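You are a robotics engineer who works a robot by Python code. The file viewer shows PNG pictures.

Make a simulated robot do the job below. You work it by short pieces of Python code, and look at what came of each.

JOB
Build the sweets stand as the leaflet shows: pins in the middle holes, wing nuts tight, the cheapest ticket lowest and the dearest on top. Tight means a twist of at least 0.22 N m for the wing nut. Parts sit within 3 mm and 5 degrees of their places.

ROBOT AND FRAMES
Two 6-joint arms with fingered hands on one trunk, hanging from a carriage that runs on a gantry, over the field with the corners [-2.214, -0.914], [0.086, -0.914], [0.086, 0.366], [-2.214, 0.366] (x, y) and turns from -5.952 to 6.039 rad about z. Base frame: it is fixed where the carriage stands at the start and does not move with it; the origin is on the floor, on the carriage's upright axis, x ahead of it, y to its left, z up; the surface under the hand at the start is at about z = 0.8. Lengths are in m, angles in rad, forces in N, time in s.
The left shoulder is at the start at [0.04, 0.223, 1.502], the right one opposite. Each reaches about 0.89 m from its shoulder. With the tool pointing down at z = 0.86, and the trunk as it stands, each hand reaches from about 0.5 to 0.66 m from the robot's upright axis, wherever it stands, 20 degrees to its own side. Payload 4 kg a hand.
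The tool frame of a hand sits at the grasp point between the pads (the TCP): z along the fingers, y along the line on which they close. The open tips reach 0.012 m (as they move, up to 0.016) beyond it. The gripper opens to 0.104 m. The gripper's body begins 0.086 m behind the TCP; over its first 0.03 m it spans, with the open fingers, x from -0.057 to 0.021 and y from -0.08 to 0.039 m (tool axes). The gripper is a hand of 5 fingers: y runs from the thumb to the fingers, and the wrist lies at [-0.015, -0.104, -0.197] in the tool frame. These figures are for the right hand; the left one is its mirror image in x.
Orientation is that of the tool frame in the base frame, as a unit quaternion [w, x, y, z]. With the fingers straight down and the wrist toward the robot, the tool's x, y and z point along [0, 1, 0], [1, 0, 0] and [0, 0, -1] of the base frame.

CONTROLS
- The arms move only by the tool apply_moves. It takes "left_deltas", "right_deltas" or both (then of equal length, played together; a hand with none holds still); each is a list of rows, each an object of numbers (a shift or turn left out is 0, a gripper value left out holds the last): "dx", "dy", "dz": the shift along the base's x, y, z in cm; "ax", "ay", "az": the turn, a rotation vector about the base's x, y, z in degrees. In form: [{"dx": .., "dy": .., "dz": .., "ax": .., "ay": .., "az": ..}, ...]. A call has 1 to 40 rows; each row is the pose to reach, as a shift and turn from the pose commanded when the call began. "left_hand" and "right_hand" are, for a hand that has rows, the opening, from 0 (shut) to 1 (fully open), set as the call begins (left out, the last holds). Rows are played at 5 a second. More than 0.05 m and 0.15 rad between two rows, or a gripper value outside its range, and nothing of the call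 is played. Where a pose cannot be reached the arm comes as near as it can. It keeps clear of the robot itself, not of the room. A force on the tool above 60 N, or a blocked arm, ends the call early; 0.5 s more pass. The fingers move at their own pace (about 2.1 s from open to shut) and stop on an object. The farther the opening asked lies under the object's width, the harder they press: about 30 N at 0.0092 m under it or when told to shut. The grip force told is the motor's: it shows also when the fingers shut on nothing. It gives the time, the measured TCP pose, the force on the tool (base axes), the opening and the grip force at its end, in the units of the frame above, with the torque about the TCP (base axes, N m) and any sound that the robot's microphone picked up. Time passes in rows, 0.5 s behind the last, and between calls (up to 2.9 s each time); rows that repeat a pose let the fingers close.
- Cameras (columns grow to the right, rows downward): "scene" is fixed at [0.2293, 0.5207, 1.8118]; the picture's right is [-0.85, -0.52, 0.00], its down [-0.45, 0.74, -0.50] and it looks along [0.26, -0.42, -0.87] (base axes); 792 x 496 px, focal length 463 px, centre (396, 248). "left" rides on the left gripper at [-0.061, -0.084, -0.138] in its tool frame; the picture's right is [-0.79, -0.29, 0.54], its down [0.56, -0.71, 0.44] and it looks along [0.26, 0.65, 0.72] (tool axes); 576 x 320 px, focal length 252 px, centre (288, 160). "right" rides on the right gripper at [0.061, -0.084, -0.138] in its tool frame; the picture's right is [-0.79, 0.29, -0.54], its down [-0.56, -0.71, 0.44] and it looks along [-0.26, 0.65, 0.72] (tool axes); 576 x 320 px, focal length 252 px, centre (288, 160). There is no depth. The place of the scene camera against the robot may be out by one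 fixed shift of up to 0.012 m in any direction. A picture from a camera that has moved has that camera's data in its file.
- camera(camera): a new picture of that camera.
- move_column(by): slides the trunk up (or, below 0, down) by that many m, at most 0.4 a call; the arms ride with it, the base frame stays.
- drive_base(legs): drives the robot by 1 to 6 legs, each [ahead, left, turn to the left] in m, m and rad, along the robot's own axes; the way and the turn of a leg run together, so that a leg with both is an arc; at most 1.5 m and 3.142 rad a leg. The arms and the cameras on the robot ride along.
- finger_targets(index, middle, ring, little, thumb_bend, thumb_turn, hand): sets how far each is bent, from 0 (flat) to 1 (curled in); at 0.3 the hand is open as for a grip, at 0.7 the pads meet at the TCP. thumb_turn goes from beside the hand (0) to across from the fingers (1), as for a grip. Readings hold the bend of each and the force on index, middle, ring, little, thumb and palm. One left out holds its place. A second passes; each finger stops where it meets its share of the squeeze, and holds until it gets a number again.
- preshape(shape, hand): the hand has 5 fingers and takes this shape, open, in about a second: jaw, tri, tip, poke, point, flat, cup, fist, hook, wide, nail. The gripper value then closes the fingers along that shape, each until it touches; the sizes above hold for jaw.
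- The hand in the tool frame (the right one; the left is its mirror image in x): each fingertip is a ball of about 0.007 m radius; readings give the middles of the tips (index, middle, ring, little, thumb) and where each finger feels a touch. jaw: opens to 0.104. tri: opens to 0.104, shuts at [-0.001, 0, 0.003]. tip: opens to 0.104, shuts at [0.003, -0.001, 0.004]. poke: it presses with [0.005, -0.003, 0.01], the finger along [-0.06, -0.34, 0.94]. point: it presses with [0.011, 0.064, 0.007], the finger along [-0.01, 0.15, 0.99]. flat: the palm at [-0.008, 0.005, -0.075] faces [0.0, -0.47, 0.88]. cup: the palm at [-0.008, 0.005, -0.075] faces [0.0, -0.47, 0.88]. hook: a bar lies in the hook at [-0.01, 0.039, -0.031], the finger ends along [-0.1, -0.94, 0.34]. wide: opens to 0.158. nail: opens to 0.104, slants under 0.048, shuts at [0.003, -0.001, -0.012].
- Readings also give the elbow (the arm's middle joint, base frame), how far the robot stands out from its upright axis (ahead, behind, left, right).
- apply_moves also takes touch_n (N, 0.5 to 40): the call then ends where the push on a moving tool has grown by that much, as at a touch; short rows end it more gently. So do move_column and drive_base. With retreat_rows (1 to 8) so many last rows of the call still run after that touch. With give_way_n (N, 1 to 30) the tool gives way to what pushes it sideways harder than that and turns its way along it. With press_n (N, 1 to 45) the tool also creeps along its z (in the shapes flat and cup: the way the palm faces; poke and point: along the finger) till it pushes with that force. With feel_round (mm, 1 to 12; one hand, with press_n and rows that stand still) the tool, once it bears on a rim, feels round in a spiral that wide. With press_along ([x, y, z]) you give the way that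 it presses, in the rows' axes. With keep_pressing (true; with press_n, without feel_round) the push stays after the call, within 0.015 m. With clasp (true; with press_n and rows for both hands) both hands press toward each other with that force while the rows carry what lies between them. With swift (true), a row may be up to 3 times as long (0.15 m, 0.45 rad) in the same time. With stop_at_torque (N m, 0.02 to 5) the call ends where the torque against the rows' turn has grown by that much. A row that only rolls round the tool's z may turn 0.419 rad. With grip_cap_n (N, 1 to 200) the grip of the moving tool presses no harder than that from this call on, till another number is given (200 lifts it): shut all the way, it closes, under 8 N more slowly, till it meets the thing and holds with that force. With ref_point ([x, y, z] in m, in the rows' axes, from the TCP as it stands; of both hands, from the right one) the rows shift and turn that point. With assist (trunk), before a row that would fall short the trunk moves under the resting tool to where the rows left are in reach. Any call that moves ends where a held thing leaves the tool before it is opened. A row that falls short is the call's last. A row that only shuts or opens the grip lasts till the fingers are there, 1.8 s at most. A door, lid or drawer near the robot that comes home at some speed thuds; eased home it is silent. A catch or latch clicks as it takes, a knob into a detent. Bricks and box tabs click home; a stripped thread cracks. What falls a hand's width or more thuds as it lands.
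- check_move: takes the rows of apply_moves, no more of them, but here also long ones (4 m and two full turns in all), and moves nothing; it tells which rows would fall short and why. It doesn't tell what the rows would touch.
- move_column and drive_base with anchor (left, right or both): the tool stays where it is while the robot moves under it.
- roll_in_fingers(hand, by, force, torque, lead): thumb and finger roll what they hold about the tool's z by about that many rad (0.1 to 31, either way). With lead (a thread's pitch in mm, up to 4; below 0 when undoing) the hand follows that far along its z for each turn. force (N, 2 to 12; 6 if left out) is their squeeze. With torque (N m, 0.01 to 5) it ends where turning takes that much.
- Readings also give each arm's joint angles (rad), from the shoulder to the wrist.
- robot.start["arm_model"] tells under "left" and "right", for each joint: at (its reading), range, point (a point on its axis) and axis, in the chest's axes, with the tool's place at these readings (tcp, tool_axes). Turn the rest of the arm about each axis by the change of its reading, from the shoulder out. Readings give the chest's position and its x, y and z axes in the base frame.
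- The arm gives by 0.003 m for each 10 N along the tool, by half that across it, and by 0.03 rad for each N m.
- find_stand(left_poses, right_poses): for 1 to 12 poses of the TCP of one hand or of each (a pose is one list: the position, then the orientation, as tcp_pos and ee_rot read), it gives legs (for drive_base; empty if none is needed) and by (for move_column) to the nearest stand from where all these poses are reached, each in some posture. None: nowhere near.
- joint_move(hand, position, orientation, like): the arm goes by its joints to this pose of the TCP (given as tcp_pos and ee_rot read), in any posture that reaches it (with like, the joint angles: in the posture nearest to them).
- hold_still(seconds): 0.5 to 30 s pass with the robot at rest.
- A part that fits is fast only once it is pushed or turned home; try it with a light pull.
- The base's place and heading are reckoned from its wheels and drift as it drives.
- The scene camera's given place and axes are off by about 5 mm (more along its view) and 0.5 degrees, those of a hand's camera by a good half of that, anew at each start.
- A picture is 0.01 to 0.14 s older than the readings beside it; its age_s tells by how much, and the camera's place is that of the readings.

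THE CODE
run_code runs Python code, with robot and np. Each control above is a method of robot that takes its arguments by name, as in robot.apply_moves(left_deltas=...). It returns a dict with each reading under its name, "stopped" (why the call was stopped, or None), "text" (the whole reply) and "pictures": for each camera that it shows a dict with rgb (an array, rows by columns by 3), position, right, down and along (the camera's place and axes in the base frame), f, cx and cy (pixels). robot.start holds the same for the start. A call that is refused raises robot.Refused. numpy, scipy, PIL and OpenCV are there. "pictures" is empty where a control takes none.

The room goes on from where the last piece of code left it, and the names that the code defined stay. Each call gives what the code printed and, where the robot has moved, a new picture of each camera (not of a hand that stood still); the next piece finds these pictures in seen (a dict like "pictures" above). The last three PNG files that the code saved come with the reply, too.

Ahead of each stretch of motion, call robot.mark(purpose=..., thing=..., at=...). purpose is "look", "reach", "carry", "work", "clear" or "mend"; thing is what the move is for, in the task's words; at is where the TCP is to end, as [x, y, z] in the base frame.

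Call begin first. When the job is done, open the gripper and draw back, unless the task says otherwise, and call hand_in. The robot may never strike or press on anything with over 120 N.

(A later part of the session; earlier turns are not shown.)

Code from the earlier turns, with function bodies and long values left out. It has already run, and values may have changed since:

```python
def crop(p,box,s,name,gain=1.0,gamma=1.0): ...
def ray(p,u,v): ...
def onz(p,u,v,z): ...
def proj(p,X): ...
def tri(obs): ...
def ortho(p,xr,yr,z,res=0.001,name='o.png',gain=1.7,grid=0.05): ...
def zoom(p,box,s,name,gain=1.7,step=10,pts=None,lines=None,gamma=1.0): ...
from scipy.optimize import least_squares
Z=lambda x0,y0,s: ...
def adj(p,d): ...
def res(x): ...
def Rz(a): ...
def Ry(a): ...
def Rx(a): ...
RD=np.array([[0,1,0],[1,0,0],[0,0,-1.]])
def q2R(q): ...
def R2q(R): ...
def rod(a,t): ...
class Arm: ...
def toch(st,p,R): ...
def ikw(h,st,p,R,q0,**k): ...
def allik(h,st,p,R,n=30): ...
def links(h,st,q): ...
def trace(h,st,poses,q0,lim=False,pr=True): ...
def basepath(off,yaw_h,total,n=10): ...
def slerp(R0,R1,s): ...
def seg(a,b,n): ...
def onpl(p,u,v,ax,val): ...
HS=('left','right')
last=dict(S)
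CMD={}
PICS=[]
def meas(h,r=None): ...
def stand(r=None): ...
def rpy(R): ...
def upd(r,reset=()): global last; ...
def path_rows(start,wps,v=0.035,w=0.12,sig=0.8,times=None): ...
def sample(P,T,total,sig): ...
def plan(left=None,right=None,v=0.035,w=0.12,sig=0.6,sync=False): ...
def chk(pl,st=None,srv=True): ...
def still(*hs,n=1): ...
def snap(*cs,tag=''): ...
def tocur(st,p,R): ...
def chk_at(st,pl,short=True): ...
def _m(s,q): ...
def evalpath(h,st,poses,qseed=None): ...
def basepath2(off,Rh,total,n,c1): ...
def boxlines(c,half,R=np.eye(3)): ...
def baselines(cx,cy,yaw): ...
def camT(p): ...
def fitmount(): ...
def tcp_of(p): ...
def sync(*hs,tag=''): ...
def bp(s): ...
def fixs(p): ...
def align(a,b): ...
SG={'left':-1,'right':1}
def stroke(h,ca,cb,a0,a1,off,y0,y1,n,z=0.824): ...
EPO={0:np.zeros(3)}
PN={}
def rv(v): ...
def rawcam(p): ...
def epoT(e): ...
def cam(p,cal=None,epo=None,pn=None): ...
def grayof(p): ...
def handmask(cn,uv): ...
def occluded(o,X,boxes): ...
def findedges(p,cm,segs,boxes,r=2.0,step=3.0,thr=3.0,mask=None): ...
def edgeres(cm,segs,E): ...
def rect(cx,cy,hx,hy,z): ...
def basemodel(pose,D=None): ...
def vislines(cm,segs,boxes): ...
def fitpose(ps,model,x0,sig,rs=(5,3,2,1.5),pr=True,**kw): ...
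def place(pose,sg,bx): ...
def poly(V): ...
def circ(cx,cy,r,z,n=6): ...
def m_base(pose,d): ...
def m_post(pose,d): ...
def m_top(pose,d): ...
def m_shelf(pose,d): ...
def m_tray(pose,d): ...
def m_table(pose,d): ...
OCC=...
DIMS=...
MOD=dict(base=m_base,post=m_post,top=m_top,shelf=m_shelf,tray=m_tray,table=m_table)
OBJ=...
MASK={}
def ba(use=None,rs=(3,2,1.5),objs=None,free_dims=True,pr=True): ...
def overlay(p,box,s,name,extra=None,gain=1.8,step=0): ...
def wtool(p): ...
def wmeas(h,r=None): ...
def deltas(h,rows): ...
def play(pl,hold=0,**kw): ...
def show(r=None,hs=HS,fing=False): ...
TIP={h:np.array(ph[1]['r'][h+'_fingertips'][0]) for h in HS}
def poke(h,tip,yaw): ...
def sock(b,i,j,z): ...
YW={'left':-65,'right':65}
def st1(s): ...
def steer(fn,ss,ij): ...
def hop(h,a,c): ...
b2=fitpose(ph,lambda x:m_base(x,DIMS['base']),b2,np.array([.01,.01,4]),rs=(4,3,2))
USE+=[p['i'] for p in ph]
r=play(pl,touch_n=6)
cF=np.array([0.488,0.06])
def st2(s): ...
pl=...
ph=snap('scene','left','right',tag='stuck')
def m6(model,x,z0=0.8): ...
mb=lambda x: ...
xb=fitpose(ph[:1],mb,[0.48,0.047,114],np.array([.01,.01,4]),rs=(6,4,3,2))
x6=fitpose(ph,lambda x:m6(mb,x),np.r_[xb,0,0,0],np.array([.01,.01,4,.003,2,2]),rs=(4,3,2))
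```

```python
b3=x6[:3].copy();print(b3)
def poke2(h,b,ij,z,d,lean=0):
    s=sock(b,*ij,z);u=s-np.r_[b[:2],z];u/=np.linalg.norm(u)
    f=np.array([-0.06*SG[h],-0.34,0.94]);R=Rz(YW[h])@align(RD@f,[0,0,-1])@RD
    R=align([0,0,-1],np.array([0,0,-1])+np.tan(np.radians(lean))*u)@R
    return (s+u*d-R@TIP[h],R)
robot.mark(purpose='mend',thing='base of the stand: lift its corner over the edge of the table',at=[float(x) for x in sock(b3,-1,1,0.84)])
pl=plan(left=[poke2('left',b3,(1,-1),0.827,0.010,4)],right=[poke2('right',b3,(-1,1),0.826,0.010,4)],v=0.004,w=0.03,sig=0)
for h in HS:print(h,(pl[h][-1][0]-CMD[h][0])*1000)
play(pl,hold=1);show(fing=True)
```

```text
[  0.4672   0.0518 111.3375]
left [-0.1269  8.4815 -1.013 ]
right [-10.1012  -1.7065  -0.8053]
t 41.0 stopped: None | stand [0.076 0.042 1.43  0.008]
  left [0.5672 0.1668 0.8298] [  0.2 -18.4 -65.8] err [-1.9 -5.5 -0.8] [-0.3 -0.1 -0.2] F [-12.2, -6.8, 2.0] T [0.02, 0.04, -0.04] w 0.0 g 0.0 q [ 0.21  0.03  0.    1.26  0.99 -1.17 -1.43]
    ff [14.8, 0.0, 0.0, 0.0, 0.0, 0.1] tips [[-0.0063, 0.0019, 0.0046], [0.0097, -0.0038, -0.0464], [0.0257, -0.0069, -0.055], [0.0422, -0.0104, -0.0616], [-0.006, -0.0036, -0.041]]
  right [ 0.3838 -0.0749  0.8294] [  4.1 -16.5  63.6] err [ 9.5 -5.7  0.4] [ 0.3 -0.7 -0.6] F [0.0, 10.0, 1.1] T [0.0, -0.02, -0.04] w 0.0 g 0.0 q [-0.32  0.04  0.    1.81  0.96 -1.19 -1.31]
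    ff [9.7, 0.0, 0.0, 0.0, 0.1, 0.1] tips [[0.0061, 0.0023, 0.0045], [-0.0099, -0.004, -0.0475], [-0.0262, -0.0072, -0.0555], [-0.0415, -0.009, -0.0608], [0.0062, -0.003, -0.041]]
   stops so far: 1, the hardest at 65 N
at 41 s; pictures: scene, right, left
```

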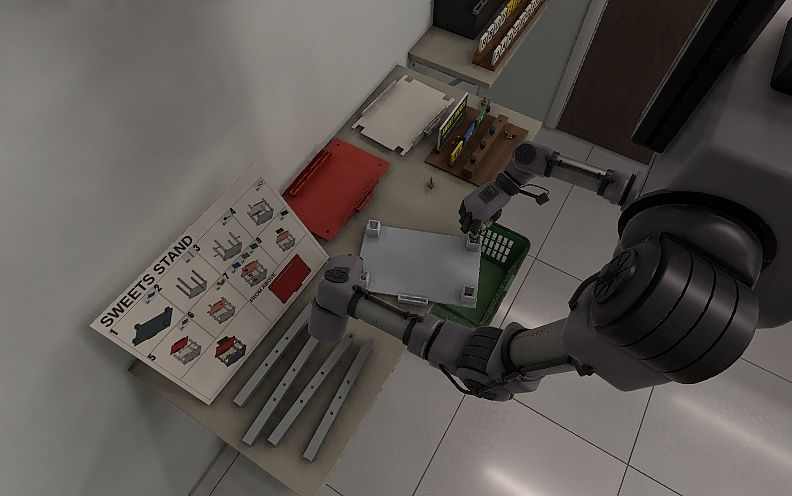

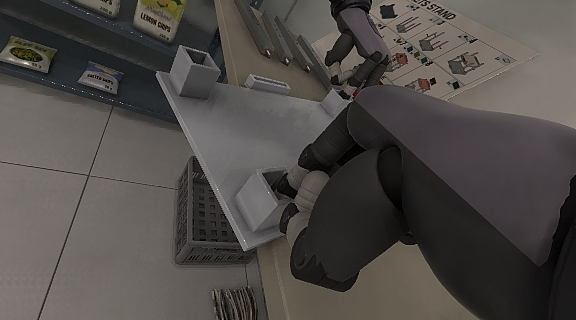

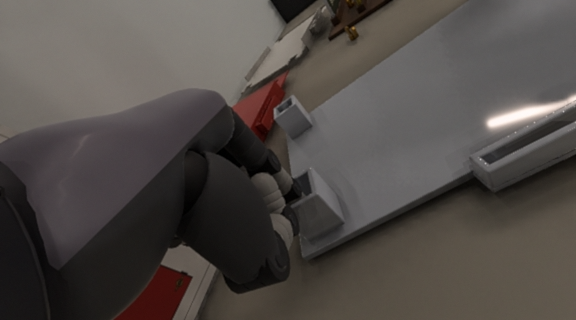

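```python
CMD['right']=(CMD['right'][0]+[0.0095,-0.0100,0],CMD['right'][1]);CMD['left']=(CMD['left'][0]+[0.0017,-0.002,-0.0008],CMD['left'][1])
p=snap('scene');b3=fitpose([p],mb,b3,np.array([.01,.01,4]),rs=(3,2))
pl=plan(left=[poke2('left',b3,(1,-1),0.826,0.017,6)],right=[poke2('right',b3,(-1,1),0.825,0.017,6)],v=0.004,w=0.03,sig=0)
for h in HS:print(h,(pl[h][-1][0]-CMD[h][0])*1000)
play(pl,hold=1);show(fing=True)
p=snap('scene');b3=fitpose([p],mb,b3,np.array([.01,.01,4]),rs=(3,2))
```

```text
fit [  0.4673   0.0489 111.422 ] n [96] med 0.34 px
left [ 2.5195  4.5354 -0.046 ]
right [-13.6572   1.5991  -1.0272]
t 42.5 stopped: None | stand [0.078 0.042 1.43  0.008]
  left [0.5681 0.1662 0.83  ] [  1.2 -17.4 -66.5] err [-5.2 -8.6  0.3] [-0.5  0.7 -0.6] F [-21.3, -12.2, 3.4] T [-0.06, 0.04, -0.11] w 0.0 g 0.0 q [ 0.2   0.02  0.    1.27  0.96 -1.17 -1.43]
    ff [23.9, 0.0, 0.1, 0.1, 0.1, 0.1] tips [[-0.0063, 0.0019, 0.0046], [0.0097, -0.0038, -0.0464], [0.0257, -0.0069, -0.055], [0.0422, -0.0104, -0.0616], [-0.006, -0.0036, -0.041]]
  right [ 0.375  -0.0722  0.831 ] [  3.7 -14.6  63.5] err [4.9 5.4 3. ] [-0.1 -1.5 -0.8] F [13.2, 12.6, -3.1] T [-0.09, 0.09, -0.1] w 0.0 g 0.1 q [-0.35  0.01  0.    1.84  0.89 -1.2  -1.3 ]
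    ff [23.2, 0.0, 0.1, 0.1, 0.1, 0.1] tips [[0.0061, 0.0023, 0.0045], [-0.0099, -0.004, -0.0475], [-0.0262, -0.0072, -0.0555], [-0.0415, -0.009, -0.0608], [0.0062, -0.003, -0.041]]
   stops so far: 1, the hardest at 65 N
fit [  0.4671   0.0495 110.4995] n [93] med 0.28 px
at 42 s; pictures: scene, right
```

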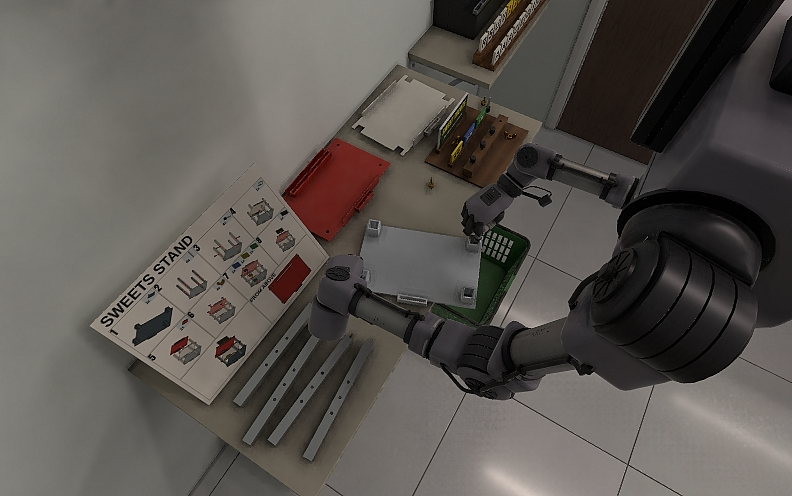

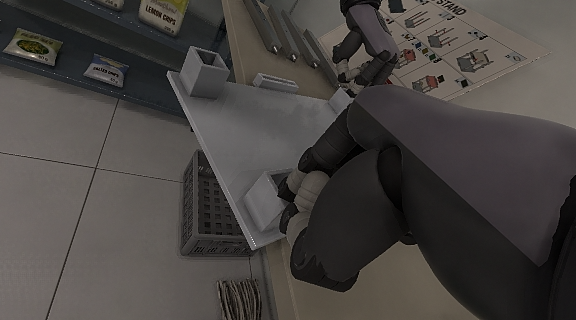

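```python
p,R=CMD['right'];u=np.array([-0.635,-0.773,0])
play(plan(right=[(p+[0,0,0.009]+u*0.002,R)],v=0.004,sig=0),hold=1);show(fing=True)
ph=snap('scene','left','right',tag='lifted')
for p in ph[1:]:x6=fitpose([p],lambda x:m6(mb,x),np.r_[b3,0.001,0,0],np.array([.01,.01,4,.003,2,2]),rs=(4,3,2))
```

```text
t 43.8 stopped: None | stand [0.078 0.042 1.43  0.008]
  left [0.5713 0.1679 0.8305] [  1.5 -17.3 -66.6] err [-2.  -6.9  0.8] [-0.3  0.5 -0.6] F [-14.0, -13.2, -0.8] T [-0.06, 0.04, -0.03] w 0.0 g 0.1 q [ 0.21  0.02  0.    1.26  0.96 -1.17 -1.44]
    ff [19.3, 0.1, 0.0, 0.1, 0.1, 0.1] tips [[-0.0046, 0.0007, 0.0031], [0.0097, -0.0038, -0.0464], [0.0257, -0.0069, -0.055], [0.0422, -0.0104, -0.0616], [-0.006, -0.0036, -0.041]]
  right [ 0.3735 -0.0732  0.8374] [  3.9 -14.5  63.3] err [4.6 6.  0.4] [-0.  -1.3 -0.9] F [11.2, 15.3, -8.6] T [-0.04, -0.07, -0.17] w 0.0 g 0.0 q [-0.36  0.02  0.    1.87  0.89 -1.22 -1.28]
    ff [24.5, 0.0, 0.0, 0.0, 0.1, 0.0] tips [[0.0055, 0.0043, 0.0051], [-0.0099, -0.004, -0.0475], [-0.0262, -0.0072, -0.0555], [-0.0415, -0.009, -0.0608], [0.0062, -0.003, -0.041]]
   stops so far: 1, the hardest at 65 N
fit [  0.4678   0.0511 109.569    0.0011  -0.6546  -0.1866] n [88] med 0.17 px
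fit [  0.47     0.05   109.6777  -0.0013  -0.5813   0.6662] n [86] med 0.21 px
at 44 s; pictures: scene, right
```

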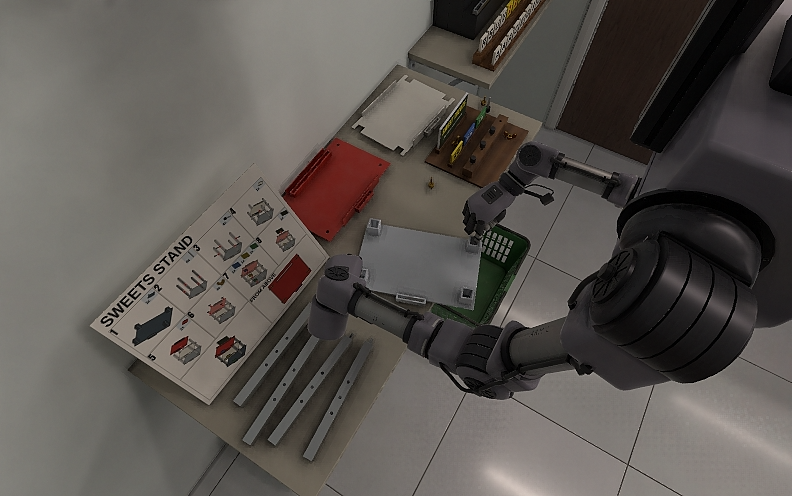

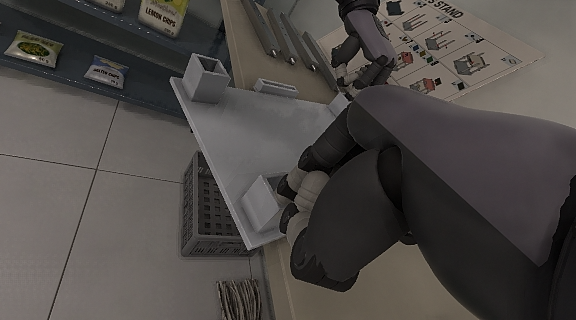

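```python
def m_sock(x):
    c=np.array(x[:3]);R=Rz(x[3]);o=rect(0,0,.014,.014,0);sg=o+rect(0,0,.0105,.0105,0)+[(a,np.r_[a[:2],-0.031]) for a,_ in o]
    s=[(np.array([-.022,.022,-.035]),np.array([.10,.022,-.035])),(np.array([-.022,.022,-.035]),np.array([-.022,-.03,-.035]))]
    return [(c+R@a,c+R@b) for a,b in sg+s],[(c+R@[0,0,-.0175],[.014,.014,.0175],R)]
mk=lambda uv:(uv[:,0]>272)&(uv[:,1]>150)|(uv[:,0]>290)
for i in (ph[2]['i'],)+tuple(p['i'] for p in PICS if p['tag']=='stuck' and p['cam']=='right'):
    p=PICS[i];x=fitpose([p],m_sock,np.r_[sock(b3,-1,1,0.843),110],np.array([.01,.01,.01,3]),rs=(5,3,2),mask=mk)
    zoom(cam(p),(200,140,310,270),7,'a.png' if p['tag']=='lifted' else 'b.png',lines=vislines(cam(p),*m_sock(x)),step=0)
    tp,R=wtool(p);print(p['tag'],'tip',tp+R@np.array(p['r']['right_fingertips'][0]))
```

```text
fit [  0.3735  -0.0599   0.8411 110.9659] n [46] med 0.30 px
lifted tip [ 0.3708 -0.0657  0.833 ]
fit [  0.375   -0.0605   0.8436 111.4255] n [50] med 0.16 px
stuck tip [ 0.3804 -0.0619  0.8284]
at 44 s; pictures: a.png, b.png
```

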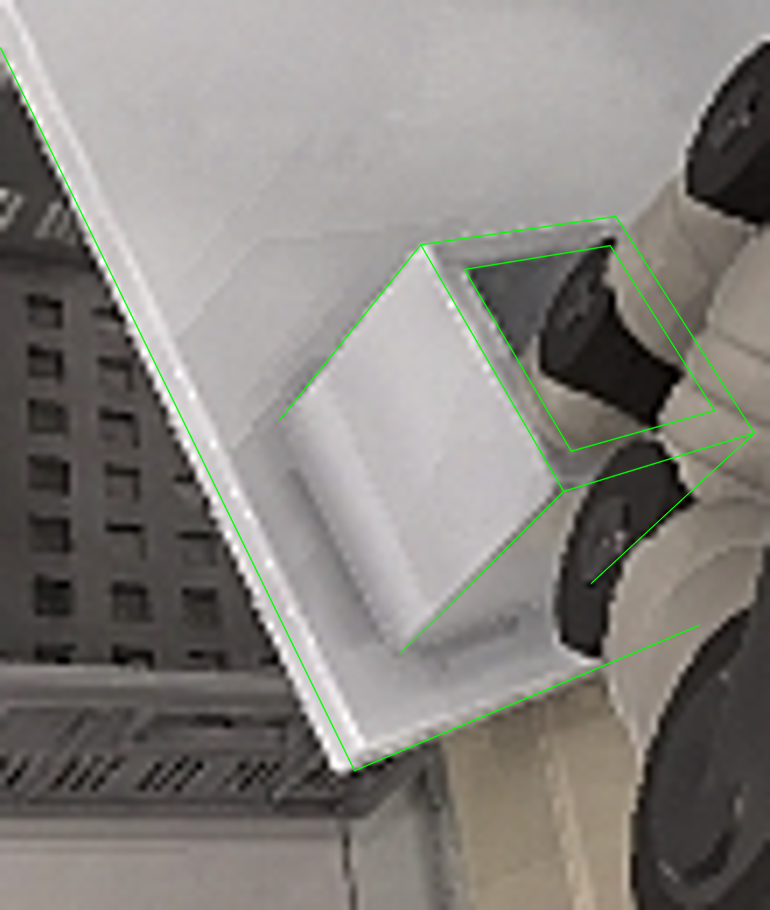

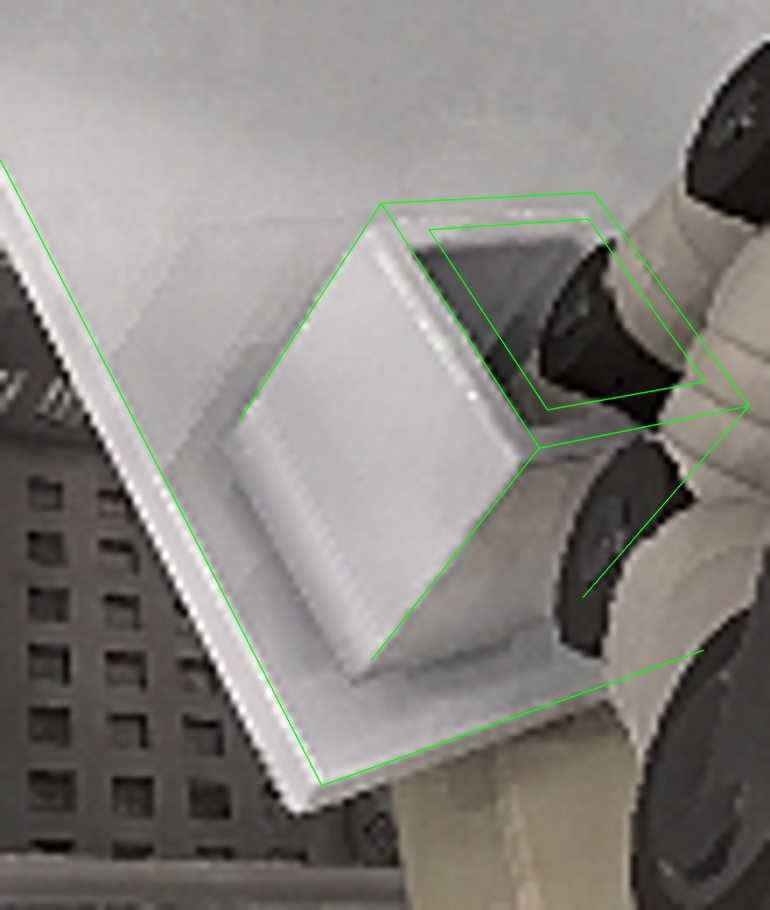

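```python
p,R=CMD['right']
play(plan(right=[(p+[0,0,0.006]+u*0.001,R)],v=0.003,sig=0),hold=1);show(fing=True)
ph=snap('scene','left','right',tag='lifted2')
p=ph[2];x=fitpose([p],m_sock,[0.3735,-0.0599,0.843,110],np.array([.01,.01,.01,3]),rs=(5,3,2),mask=mk)
zoom(cam(p),(200,140,310,270),7,'a.png',lines=vislines(cam(p),*m_sock(x)),step=0)
tp,R=wtool(p);print(p['tag'],'tip',tp+R@np.array(p['r']['right_fingertips'][0]))
for p in ph[1:]:x6=fitpose([p],lambda x:m6(mb,x),np.r_[b3,0.001,0,0],np.array([.01,.01,4,.003,2,2]),rs=(4,3,2))
```

```text
t 45.9 stopped: None | stand [0.077 0.042 1.43  0.008]
  left [0.5725 0.168  0.83  ] [  1.9 -17.3 -66.2] err [-0.8 -6.8  0.3] [-0.2  0.1 -0. ] F [-8.5, -8.1, 0.7] T [-0.02, -0.03, 0.0] w 0.0 g 0.0 q [ 0.21  0.02  0.    1.26  0.96 -1.16 -1.44]
    ff [13.9, 0.0, 0.1, 0.1, 0.0, 0.1] tips [[-0.0046, -0.0018, 0.0031], [0.0097, -0.0038, -0.0464], [0.0257, -0.0069, -0.055], [0.0422, -0.0104, -0.0616], [-0.006, -0.0036, -0.041]]
  right [ 0.3668 -0.078   0.8439] [  4.1 -14.   63.7] err [-1.4  1.9  0.9] [-0.4 -0.9 -0.5] F [-1.3, -1.2, -0.1] T [-0.01, -0.01, -0.02] w 0.0 g 0.0 q [-0.38  0.02  0.    1.91  0.88 -1.24 -1.26]
    ff [3.2, 0.1, 0.1, 0.1, 0.1, 0.0] tips [[0.0055, -0.0034, 0.0022], [-0.0099, -0.004, -0.0475], [-0.0262, -0.0072, -0.0555], [-0.0415, -0.009, -0.0608], [0.0062, -0.003, -0.041]]
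   stops so far: 1, the hardest at 65 N
fit [  0.3756  -0.0581   0.8365 110.15  ] n [37] med 0.09 px
lifted2 tip [ 0.3603 -0.0778  0.8414]
fit [  0.4703   0.0485 110.9885  -0.0023  -1.4717   0.6536] n [73] med 0.31 px
fit [  0.4688   0.0457 109.0902   0.0012  -1.2905  -0.1965] n [74] med 0.15 px
at 46 s; pictures: scene, right, a.png
```

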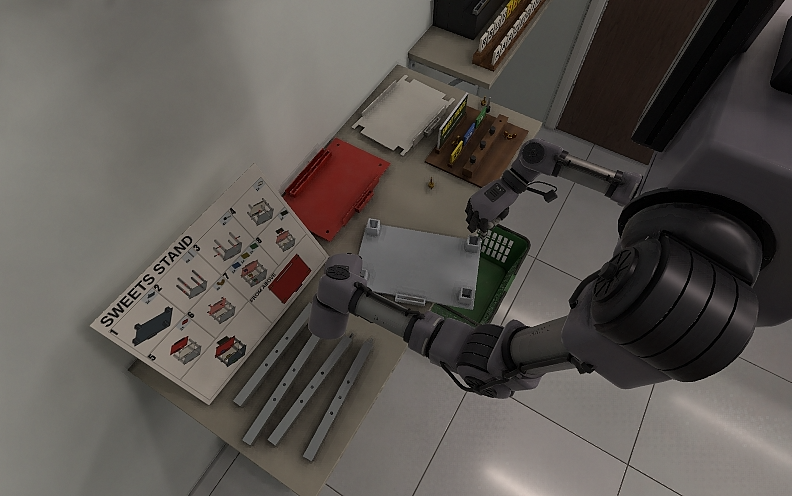

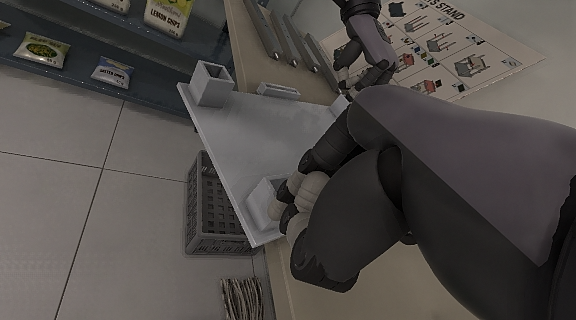

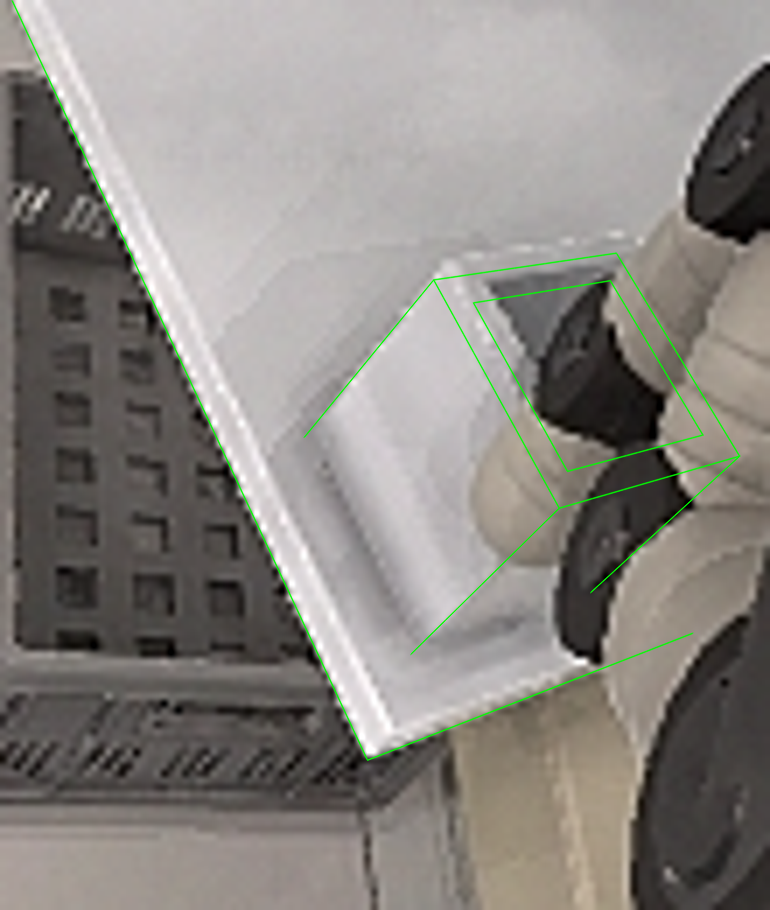

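```python
p=ph[0];b3=fitpose([p],mb,b3,np.array([.01,.01,4]),rs=(3,2))
st=stand()
def bpath(s,cE=(0.49,0.06),mid=0.0):
    c=b3[:2]+(np.array(cE)-b3[:2])*s+np.array([0,mid])*np.sin(np.pi*s);return np.r_[c,b3[2]+(180-b3[2])*s]
for yo,roll,pit in ((0,0,0),(0,0,10),(-90,0,0),(-90,10,0),(-90,15,0),(-90,20,0),(-90,15,10),(-90,20,10)):
    rows=[(sock(bpath(s),-1,1,0.835),Rz(bpath(s)[2]+yo)@Rx(roll)@Ry(-pit)@RD) for s in np.linspace(0,1,8)]
    m,qs=evalpath('right',st,rows,last['right_joint angles'])
    print(yo,roll,pit,'m %.2f'%m,'q2',np.round(qs[:,1],2),'q4',np.round(qs[[0,-1],3],2),'q6',np.round(qs[[0,-1],5],2),'q7',np.round(qs[[0,-1],6],2));print('    ',chk_at(st,{'right':rows})[:140])
```

```text
fit [  0.4702   0.0507 109.6834] n [89] med 0.31 px
0 0 0 m -9.00 q2 [-0.24 -0.21 -0.19 -0.2  -0.21 -0.22 -0.24 -0.27] q4 [1.68 0.26] q6 [-1.8  -1.71] q7 [-1.86 -2.84]
     right hand would fall short: row 1, 2, 5, 8 (row 1: the arm would meet the robot's body; short by 0.003 m and 0.105 rad; the last pose is in
0 0 10 m -9.00 q2 [-0.12 -0.1  -0.11 -0.13 -0.15 -0.18 -0.21 -0.25] q4 [ 1.63 -0.05] q6 [-1.82 -1.72] q7 [-1.81 -2.83]
     right hand would fall short: row 6, 7, 8 (row 6: the arm is stretched; short by 0.009 m and 0.052 rad; no clear posture reaches the last pos
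-90 0 0 m -0.29 q2 [-0.49 -0.36 -0.26 -0.18 -0.13 -0.11 -0.1  -0.12] q4 [1.88 1.13] q6 [-0.81 -1.48] q7 [-0.68 -1.57]
     right hand would fall short: row 1, 2, 3, 4 (row 1: the arm would meet the robot's body; short by 0.016 m and 0.489 rad; another posture of 
-90 10 0 m -0.16 q2 [-0.36 -0.24 -0.16 -0.1  -0.07 -0.07 -0.08 -0.1 ] q4 [1.91 0.88] q6 [-0.95 -1.53] q7 [-0.59 -1.51]
     right hand would fall short: row 1, 2, 3 (row 1: the arm would meet the robot's body; short by 0.011 m and 0.367 rad; another posture of the
-90 15 0 m -0.09 q2 [-0.29 -0.18 -0.1  -0.06 -0.04 -0.05 -0.07 -0.1 ] q4 [1.91 0.68] q6 [-0.99 -1.52] q7 [-0.54 -1.51]
     right hand would fall short: row 1, 2 (row 1: the arm would meet the robot's body; short by 0.009 m and 0.297 rad; another posture of the ar
-90 20 0 m -9.00 q2 [-0.23 -0.12 -0.06 -0.02 -0.02 -0.03 -0.06 -0.09] q4 [1.9  0.36] q6 [-1.03 -1.45] q7 [-0.5  -1.54]
     right hand would fall short: row 1, 2 (row 1: the arm would meet the robot's body; short by 0.005 m and 0.175 rad; another posture of the ar
-90 15 10 m -0.05 q2 [-0.25 -0.13 -0.03  0.02  0.04  0.03  0.01 -0.03] q4 [1.92 0.57] q6 [-0.79 -1.49] q7 [-0.66 -1.61]
     right hand would fall short: row 1, 2 (row 1: the arm would meet the robot's body; short by 0.006 m and 0.209 rad; another posture of the ar
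-90 20 10 m -9.00 q2 [-0.19 -0.07  0.01  0.05  0.06  0.04  0.01 -0.03] q4 [1.91 0.26] q6 [-0.82 -1.44] q7 [-0.61 -1.66]
     right hand would fall short: row 1, 8 (row 1: the arm would meet the robot's body; short by 0.003 m and 0.087 rad; the last pose is in reach
at 46 s; pictures: scene
```

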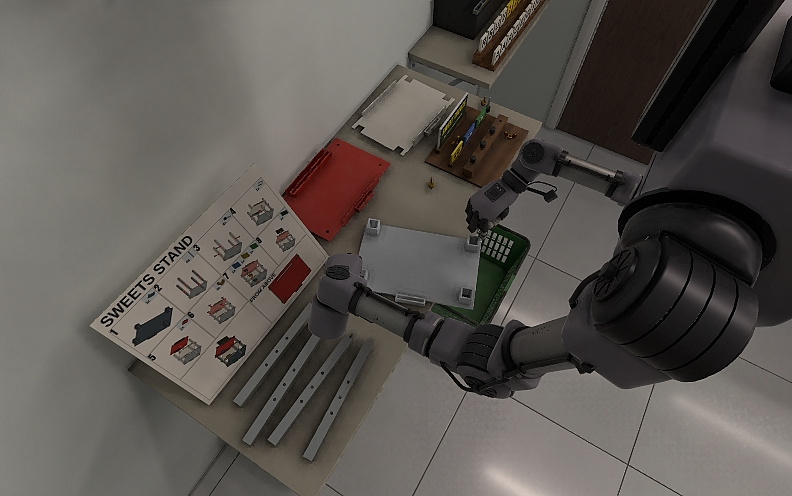

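```python
st=stand();st[1]+=0.08
Rp=lambda b:Rz(b[2]-90)@Rx(10)@Ry(-3)@RD
rowsR=[(sock(bpath(s),-1,1,0.835),Rp(bpath(s))) for s in np.linspace(0,1,8)];YW['left']=-72
rowsL=[poke('left',sock(bpath(s),1,-1,0.828),-72) for s in np.linspace(0,1,8)]
for h,rows in(('right',rowsR),('left',rowsL)):
    m,qs=evalpath(h,st,rows,last[h+'_joint angles']);print(h,'m %.2f'%m,'q2',np.round(qs[:,1],2),'q4',np.round(qs[[0,-1],3],2))
ok=chk_at(st,{'right':rowsR,'left':rowsL});print(ok)
if 'short' not in ok:
    robot.mark(purpose='mend',thing='base of the stand: pinch the near socket to lift the corner over the edge of the table',at=[float(x) for x in sock(b3,-1,1,0.829)])
    p,R=CMD['right'];hov=(sock(b3,-1,1,0.90)-[0,0.08,0],Rp(b3))
    pl=plan(left=[poke2('left',b3,(1,-1),0.828,0.0,0)],right=[(p+[-0.003,-0.003,0.035],R,0.02),hov]);chk(pl)
    play(pl);show()
    upd(robot.preshape(shape='jaw',hand='right'))
    upd(robot.drive_base(legs=[[0,0.08,0]],anchor='left'));EP=3;EPO[3]=EPO[2].copy();show(fing=True)
    ph=snap('scene','left','right',tag='pinchhover')
```

```text
right m 0.14 q2 [-0.06  0.06  0.13  0.17  0.17  0.15  0.11  0.06] q4 [1.95 0.84]
left m 0.09 q2 [-0.11 -0.08 -0.06 -0.05 -0.04 -0.04 -0.06 -0.08] q4 [1.08 1.64]
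every row is in reach
left 11 rows; err 0.000 min margin 0.24 min|q6| 1.16 max dq 0.02 end [ 0.32  0.05  0.    1.08  1.06 -1.28 -1.51]
right 11 rows; err 0.000 min margin 0.12 min|q6| 1.06 max dq 0.11 end [-0.52 -0.08  0.    2.17  0.36 -1.06 -0.41]
every row is in reach
left fingertips at the last pose, as now bent (base frame): [[0.566, 0.157, 0.83], [0.577, 0.18, 0.876], [0.591, 0.191, 0.881], [0.605, 0.2, 0.886], [0.562, 0.173, 0.871]]
right fingertips at the last pose, as now bent (base frame): [[0.37, -0.133, 0.9], [0.375, -0.155, 0.946], [0.377, -0.173, 0.952], [0.38, -0.189, 0.955], [0.37, -0.139, 0.943]]
t 49.4 stopped: None | stand [0.078 0.043 1.43  0.008]
  left [0.5738 0.1608 0.8332] [ -3.  -19.8 -71.5] err [4.5 0.4 1.9] [ 0.2 -0.5  0. ] F [-0.6, -0.3, 0.1] T [-0.01, -0.01, -0.03] w 0.0 g 0.1 q [ 0.31  0.04  0.    1.1   1.05 -1.28 -1.51]
  right [ 0.3752 -0.1342  0.9013] [ 9.  -3.  18.8] err [-0.9  3.1  1.3] [-0.9 -0.3 -0.4] F [0.2, -0.3, -0.8] T [-0.03, -0.03, 0.01] w 0.0 g 0.1 q [-0.53 -0.1   0.    2.18  0.33 -1.06 -0.43]
   stops so far: 1, the hardest at 65 N
t 53.0 stopped: None | stand [0.077 0.124 1.43  0.009]
  left [0.5716 0.1615 0.8323] [ -3.  -19.8 -71.3] err [2.3 1.1 1. ] [ 0.2 -0.6  0.3] F [0.0, -0.6, 0.5] T [-0.02, 0.02, -0.01] w 0.0 g 0.0 q [ 0.31 -0.12  0.    1.09  0.9  -1.21 -1.48]
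    ff [0.2, 0.0, 0.0, 0.1, 0.0, 0.1] tips [[-0.0046, 0.0002, 0.0027], [0.0097, -0.0038, -0.0464], [0.0257, -0.0069, -0.055], [0.0422, -0.0104, -0.0616], [-0.006, -0.0036, -0.041]]
  right [ 0.3749 -0.0551  0.9006] [ 9. -3. 19.] err [-1.2 82.2  0.6] [-0.9 -0.4 -0.2] F [0.7, -0.1, -0.7] T [-0.01, 0.01, -0.04] w 0.0959 g 0.0 q [-0.53 -0.1   0.    2.18  0.33 -1.06 -0.43]
    ff [0.0, 0.0, 0.0, 0.0, 0.1, 0.1] tips [[0.0106, 0.0582, 0.0031], [-0.0101, 0.0591, 0.003], [-0.0315, 0.0587, 0.0006], [-0.0547, 0.0553, -0.0186], [0.0003, -0.0593, 0.0024]]
   stops so far: 1, the hardest at 65 N
at 53 s; pictures: scene, right, left
```

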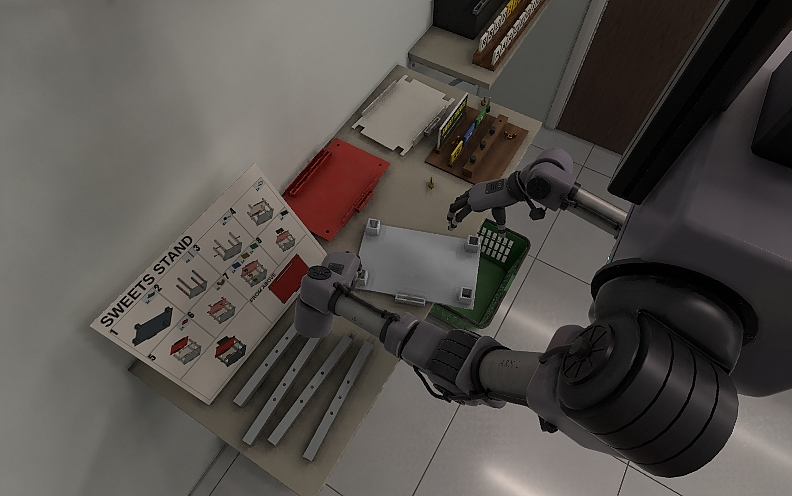

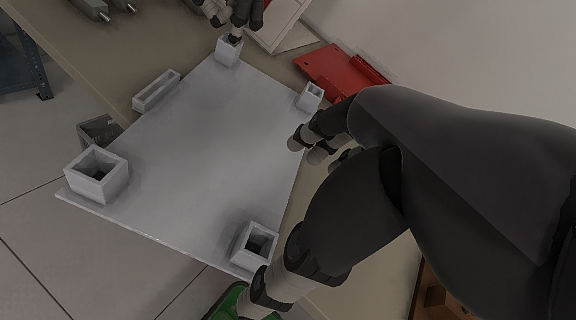

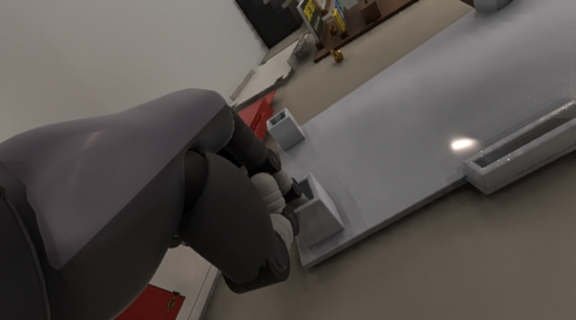

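```python
def locate(ps,free=None,epo=False,rs=(4,2.5,1.5),pr=True,static=None,occ=(),thr=4.0):
    # free: {name:(model,x0,sigma)}; solves them with each picture's own pose noise (and the drift of this stand)
    free=free or {};X={k:np.array(v[1],float) for k,v in free.items()};hp=[p for p in ps if p['cam']!='scene']
    e0=EPO.get(EP,np.zeros(3)).copy();e=e0.copy();pn={p['i']:np.zeros(6) for p in hp}
    for r in rs:
        def unpack(x):
            a=0;XX={}
            for k in X:XX[k]=x[a:a+len(X[k])];a+=len(X[k])
            return XX,x[a:a+3],{p['i']:x[a+3+6*i:a+9+6*i] for i,p in enumerate(hp)}
        x0=np.concatenate([X[k] for k in X]+[e]+[pn[p['i']] for p in hp])
        pri=np.concatenate([np.array(free[k][1],float) for k in X]+[e0]+[np.zeros(6)]*len(hp))
        sg=np.concatenate([np.array(free[k][2],float) for k in X]+[np.array([.003,.003,.004]) if epo else np.full(3,1e-6)]+[np.array([.0006]*3+[.0015]*3)]*len(hp))
        def cms(e,pn):return [cam(p) if p['cam']=='scene' else cam(p,None,e if p['ep']==EP else None,pn[p['i']]) for p in ps]
        obs=[]
        for j,(p,cm) in enumerate(zip(ps,cms(e,pn))):
            ms={k:MOD[o[0]](o[1],DIMS[o[0]]) for k,o in OBJ.items() if o[2]<=p['i']<=o[3] and (static is None or k in static)};fr={k:free[k][0](X[k]) for k in X}
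            bx=OCC+list(occ)+sum([m[1] for m in list(ms.values())+list(fr.values())],[])
            for k,m in list(fr.items())+(list(ms.items()) if p['cam']!='scene' else []):
                E=findedges(p,cm,m[0],bx,r,thr=thr,mask=MASK.get(p['i']))
                if len(E)>=3:obs.append((j,k,E,None if k in fr else np.array(m[0])))
        def f(x):
            XX,ee,pp=unpack(x);C_=cms(ee,pp);M={k:np.array(free[k][0](XX[k])[0]) for k in X}
            q=np.concatenate([edgeres(C_[j],M[k] if s is None else s,E) for j,k,E,s in obs])/0.4
            return np.r_[np.sign(q)*np.sqrt(np.log1p(q*q))*0.7,(x-pri)/sg]
        s=least_squares(lambda y:f(x0+y*sg),np.zeros(len(x0)),max_nfev=15,diff_step=None);X,e,pn=unpack(x0+s.x*sg)
    PN.update(pn)
    if epo:EPO[EP]=e
    if pr:
        a=0;cov=np.sqrt(np.diag(np.linalg.inv(s.jac.T@s.jac)))*sg;n=0
        for k in X:print(k,X[k],'+-',cov[n:n+len(X[k])]);n+=len(X[k])
        o=[]
        for j,k,E,_ in obs:o.append('%s/%s:%d(%.2f)'%(ps[j]['cam'][0],k,len(E),np.median(np.abs(s.fun[a:a+len(E)]))*0.57));a+=len(E)
        print('epo',e,' '.join(o))
    return X
X=locate(ph,{'B':(lambda x:m6(mb,x),np.r_[b3,-0.001,-0.5,0],[.005,.005,3,.002,1,1])},epo=True)
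b3=X['B'][:3];print([ (i,j,np.round(m6(lambda x:([(np.array([.07*i,.125*j,0.8]),)*2],[]),X['B'])[0][0][0],4)) for i in(1,-1) for j in(1,-1)])
for h,p in zip(HS,ph[1:]):CMD[h]=wtool(p)
overlay(ph[2],(40,0,360,320),4,'a.png',extra=[m6(mb,X['B'])]);
```

```text
B [  0.4704   0.0497 110.08    -0.0013  -0.7373   0.3319] +- [0.0003 0.0003 0.0997 0.0002 0.0769 0.102 ]
epo [0.0017 0.0014 0.0011] s/B:84(0.19) l/B:72(0.16) l/T:9(0.13) l/SH:28(0.18) l/TR:17(0.07) r/B:203(0.20) r/P4:4(0.13) r/T:12(0.13)
[(1, 1, array([0.3289, 0.0725, 0.7967])), (1, -1, array([0.5637, 0.1583, 0.7999])), (-1, 1, array([ 0.377 , -0.059 ,  0.7975])), (-1, -1, array([0.6118, 0.0268, 0.8007]))]
at 53 s; pictures: a.png
```

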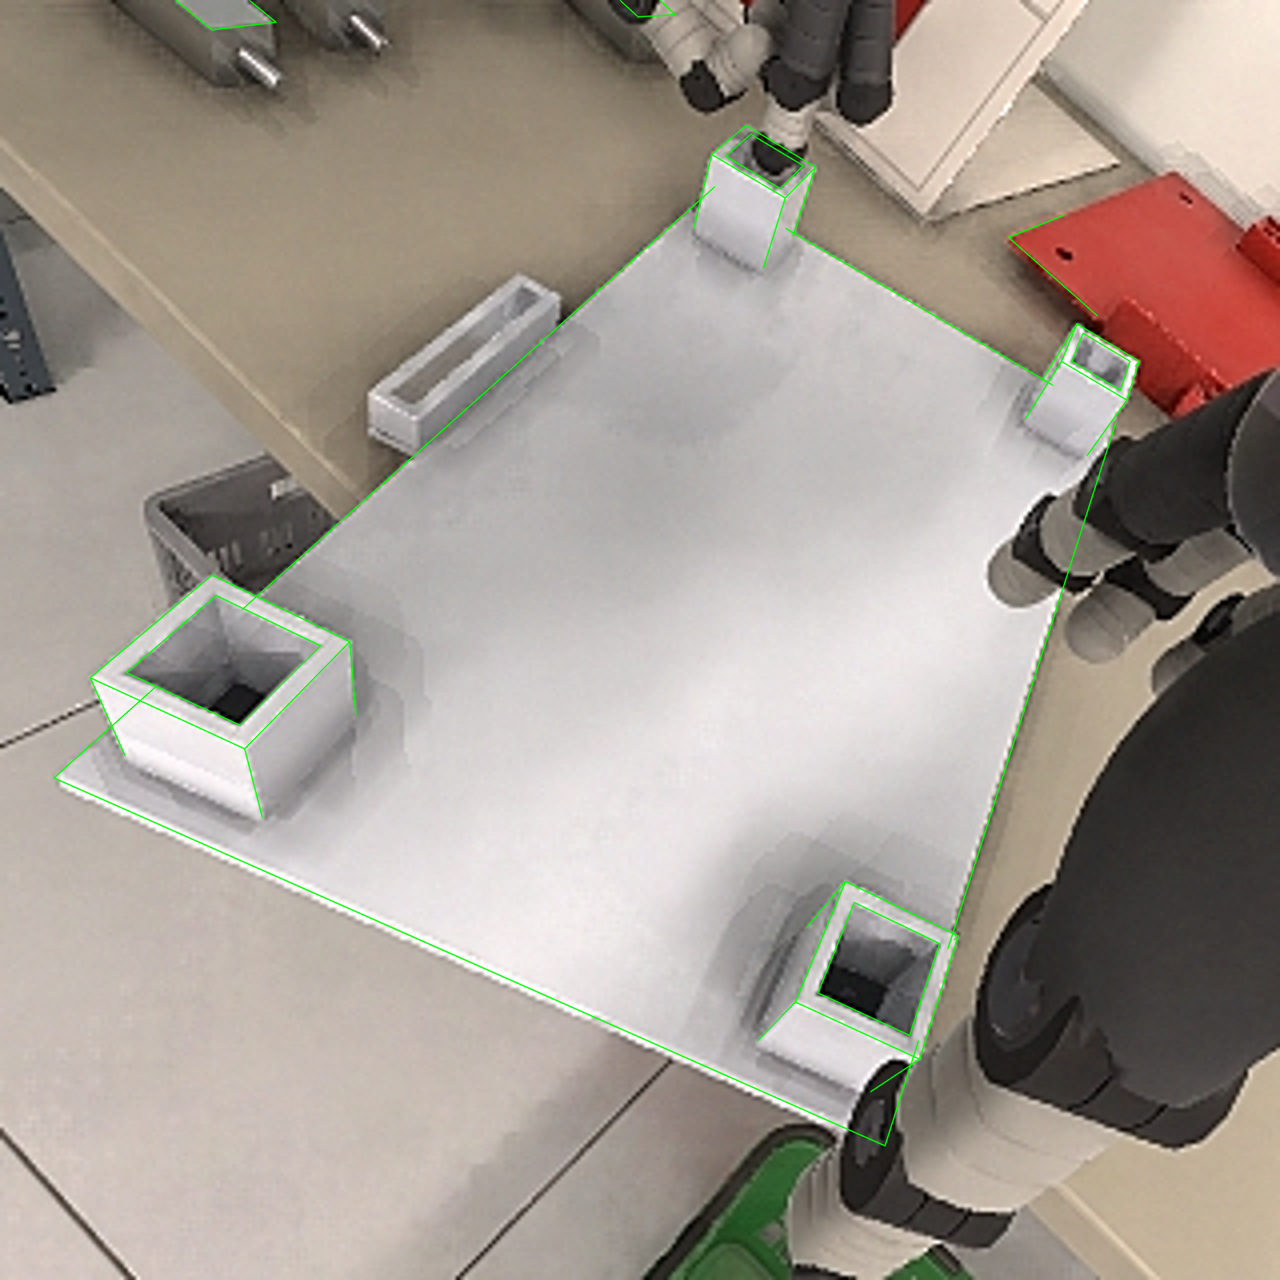

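```python
Rg=Rp(b3);G=sock(b3,-1,1,0.826)+Rg[:,0]*0.001-Rg[:,2]*0.003*np.array([1,1,0])
pl=plan(right=[(G+[0,0,0.035],Rg),(G,Rg,0.012)],v=0.014);chk(pl,srv=False)
r=play(pl,right_hand=0.5);show(hs=['right'])
if np.linalg.norm(r['right_force'])<4:
    play(still('right'),right_hand=0.0);show(fing=True)
    # tilt about the line of the two far corners
    A=sock(b3,1,-1,0.8);Bq=sock(b3,-1,-1,0.8);axf=(A-Bq)/np.linalg.norm(A-Bq)
    def tilt(pose,A,ax,deg):
        Rt=rod(ax,np.radians(deg));return (A+Rt@(pose[0]-A),Rt@pose[1])
    g0=CMD['right'];print(tilt(g0,A,axf,2.6)[0]-g0[0])
    play({'right':[tilt(g0,A,axf,a) for a in (0.6,1.4,2.2,2.8)]},hold=1);show(fing=True)
    ph=snap('scene','left','right',tag='pinchlift')
    X=locate(ph,{'B':(lambda x:m6(mb,x),np.r_[b3,0.002,0.7,0],[.005,.005,3,.004,2,2])},rs=(5,3,2))
    feet=lambda x:[(i,j,np.round(m6(lambda _:([(np.array([.07*i,.125*j,0.8]),)*2],[]),x)[0][0][0],4)) for i in(1,-1) for j in(1,-1)]
    print(feet(X['B']))
```

```text
right 9 rows; err 0.000 min margin 0.10 min|q6| 0.86 max dq 0.05 end [-0.48 -0.04  0.    1.92  0.44 -0.86 -0.5 ]
t 58.4 stopped: None | stand [0.077 0.124 1.43  0.009]
  right [ 0.3764 -0.0598  0.8262] [ 9.7 -2.7 19.6] err [-0.2 -1.1  0. ] [-0.3  0.2  0. ] F [-0.1, 0.1, 0.8] T [-0.01, 0.0, 0.01] w 0.0521 g 0.1 q [-0.48 -0.03  0.    1.92  0.44 -0.87 -0.49]
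   stops so far: 1, the hardest at 65 N
t 60.9 stopped: None | stand [0.077 0.124 1.43  0.009]
  left [0.5708 0.1618 0.8321] [ -3.2 -19.9 -71.1] err [-0.8  0.3 -0.9] [-0.2  0.2 -0. ] F [0.2, -0.7, 1.2] T [0.0, 0.0, -0.03] w 0.0 g 0.0 q [ 0.31 -0.12  0.    1.09  0.9  -1.21 -1.48]
    ff [0.1, 0.1, 0.0, 0.0, 0.0, 0.1] tips [[-0.0051, -0.0008, 0.0031], [0.0097, -0.0038, -0.0464], [0.0257, -0.0069, -0.055], [0.0422, -0.0104, -0.0616], [-0.006, -0.0036, -0.041]]
  right [ 0.3774 -0.0593  0.8269] [ 9.9 -2.7 19.6] err [ 0.8 -0.6  0.7] [-0.2  0.2  0. ] F [-3.4, -0.6, 1.5] T [0.02, -0.06, -0.07] w 0.0199 g 30.5 q [-0.48 -0.04  0.    1.92  0.44 -0.87 -0.49]
    ff [16.2, 9.5, 0.1, 0.0, 28.3, 0.0] tips [[0.0067, 0.0179, 0.0031], [-0.0097, 0.0193, 0.0038], [-0.0266, 0.0127, 0.001], [-0.0455, 0.013, -0.0122], [0.0002, -0.0189, 0.0017]]
   stops so far: 1, the hardest at 65 N
[0.0014 0.0005 0.0113]
t 62.3 stopped: None | stand [0.077 0.124 1.43  0.009]
  left [0.5716 0.1616 0.8336] [ -3.2 -19.9 -71.1] err [0.  0.1 0.6] [-0.2  0.2 -0. ] F [0.4, 0.1, 0.8] T [0.01, 0.02, 0.0] w 0.0 g 0.0 q [ 0.31 -0.12  0.    1.09  0.9  -1.22 -1.48]
    ff [0.0, 0.0, 0.0, 0.0, 0.0, 0.0] tips [[-0.0051, -0.0008, 0.0031], [0.0097, -0.0038, -0.0464], [0.0257, -0.0069, -0.055], [0.0422, -0.0104, -0.0616], [-0.006, -0.0036, -0.041]]
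  right [ 0.3775 -0.0598  0.8339] [ 9.9 -0.6 19.4] err [-0.6 -1.7 -4.5] [ 0.  -0.5 -0.2] F [-0.8, -1.1, -12.8] T [0.0, -0.1, -0.08] w 0.0181 g 30.4 q [-0.47 -0.05  0.    1.95  0.38 -0.94 -0.45]
    ff [15.4, 9.0, 0.0, 0.0, 25.4, 0.1] tips [[0.0067, 0.0179, 0.0031], [-0.0097, 0.0193, 0.0038], [-0.0266, 0.0127, 0.001], [-0.0455, 0.013, -0.0122], [-0.0016, -0.0187, 0.0025]]
   stops so far: 1, the hardest at 65 N
B [  0.4706   0.0495 110.2001   0.0021   0.5678   0.7061] +- [0.0003 0.0003 0.0636 0.0003 0.0742 0.1016]
epo [0.0017 0.0014 0.0011] s/B:95(0.29) l/B:68(0.17) l/T:9(0.14) l/SH:28(0.21) l/TR:16(0.09) r/B:202(0.26) r/T:23(0.16)
[(1, 1, array([0.3292, 0.0721, 0.8025])), (1, -1, array([0.5638, 0.1583, 0.8   ])), (-1, 1, array([ 0.3775, -0.0593,  0.8042])), (-1, -1, array([0.6121, 0.027 , 0.8017]))]
at 62 s; pictures: scene, right
```

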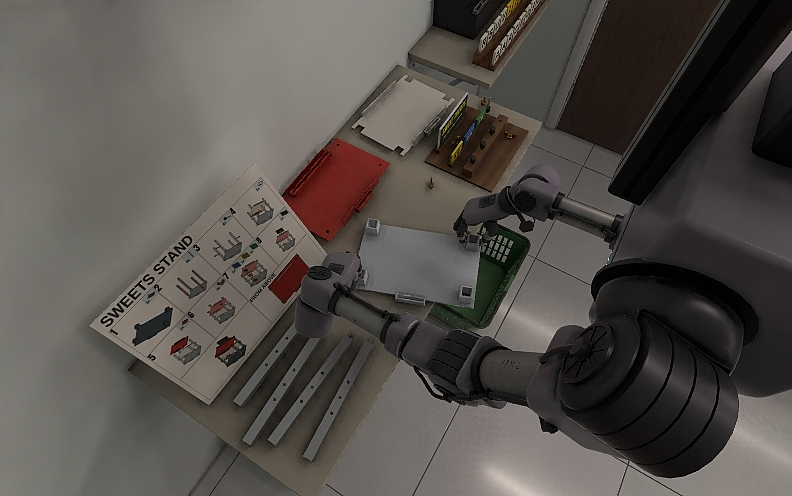

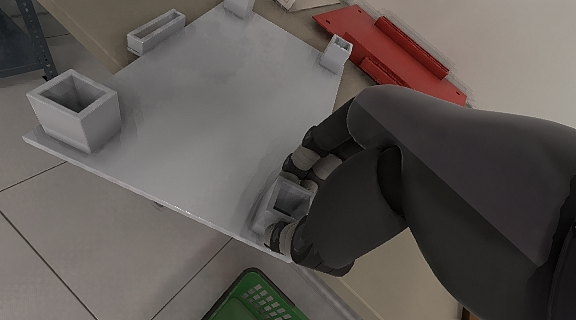

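```python
b4=X['B'][:3].copy()
def rel(b,pose):R=Rz(-b[2]);return (R@(pose[0]-np.r_[b[:2],0]),R@pose[1])
def ab(b,pose):R=Rz(b[2]);return (R@pose[0]+np.r_[b[:2],0],R@pose[1])
gl=rel(b4,tilt(g0,A,axf,4.0));gflat=rel(b4,g0)
TIP['left']=np.array([-0.005,-0.001,0.0032])
def two(bs,grel,lag=0.007):
    L=[];ss=[sock(b,1,-1,0.828) for b in bs]
    for i,s in enumerate(ss):
        v=ss[min(i+1,len(ss)-1)]-ss[max(i-1,0)];L.append(poke('left',s+lag*v/np.linalg.norm(v),-72))
    return {'left':L,'right':[ab(b,g) for b,g in zip(bs,grel if isinstance(grel,list) else [grel]*len(bs))]}
bA=np.array([0.468,0.055,160.])
sm=lambda n:(1-np.cos(np.pi*np.arange(1,n+1)/n))/2
bs=[b4+(bA-b4)*s for s in sm(14)]
pl=two(bs,gl);chk(pl,srv=False)
robot.mark(purpose='work',thing='base of the stand: turn its ticket slot to the front',at=[float(x) for x in pl['right'][-1][0]])
r=play(pl,touch_n=22);show(fing=True)
ph=snap('scene','left','right',tag='turnA')
X=locate(ph,{'B':(lambda x:m6(mb,x),np.r_[bA,0.003,1,0.7],[.006,.006,3,.004,2,2])},rs=(7,5,3,2));print(feet(X['B']))
overlay(ph[2],(0,0,360,320),3,'a.png',extra=[m6(mb,X['B'])]);
```

```text
left 14 rows; err 0.000 min margin 0.09 min|q6| 1.23 max dq 0.05 end [-0.09 -0.06  0.    1.58  0.93 -1.32 -1.42]
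right 14 rows; err 0.000 min margin 0.14 min|q6| 1.00 max dq 0.09 end [ 0.12  0.13  0.    1.48  0.77 -1.52 -1.16]
t 69.2 stopped: None | stand [0.077 0.125 1.431 0.009]
  left [0.4461 0.2004 0.8312] [ -3.2 -19.7 -71.6] err [3.2 3.1 0.2] [ 0.3 -0.3 -0.1] F [5.4, 4.4, -0.4] T [0.0, 0.0, -0.01] w 0.0 g 0.0 q [-0.09 -0.06  0.    1.59  0.94 -1.32 -1.43]
    ff [11.0, 0.0, 0.1, 0.1, 0.0, 0.1] tips [[-0.0051, -0.0008, 0.0031], [0.0097, -0.0038, -0.0464], [0.0257, -0.0069, -0.055], [0.0422, -0.0104, -0.0616], [-0.006, -0.0036, -0.041]]
  right [ 0.4897 -0.0835  0.8428] [ 9.8  0.9 69.3] err [-1.1  0.8 -0.8] [ 0.1 -0.3 -0. ] F [-0.9, -0.8, -13.5] T [0.07, -0.04, 0.01] w 0.0176 g 30.2 q [ 0.11  0.13  0.    1.49  0.78 -1.52 -1.16]
    ff [15.2, 9.1, 0.0, 0.1, 24.6, 0.1] tips [[0.0067, 0.0179, 0.0031], [-0.0097, 0.0193, 0.0038], [-0.0266, 0.0127, 0.001], [-0.0455, 0.013, -0.0122], [0.0003, -0.0189, 0.0035]]
   stops so far: 1, the hardest at 65 N
B [  0.4713   0.0564 159.589    0.006   -0.5122   5.0747] +- [0.0002 0.0003 0.0579 0.0003 0.0722 0.1044]
epo [0.0017 0.0014 0.0011] s/B:93(0.28) l/B:99(0.16) l/SH:7(0.30) l/TR:22(0.16) r/B:209(0.24) r/P1:9(0.17)
[(1, 1, array([ 0.3624, -0.0364,  0.7987])), (1, -1, array([0.4494, 0.1979, 0.8009])), (-1, 1, array([ 0.4931, -0.085 ,  0.8111])), (-1, -1, array([0.5801, 0.1493, 0.8133]))]
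at 69 s; pictures: scene, right, left, a.png
```

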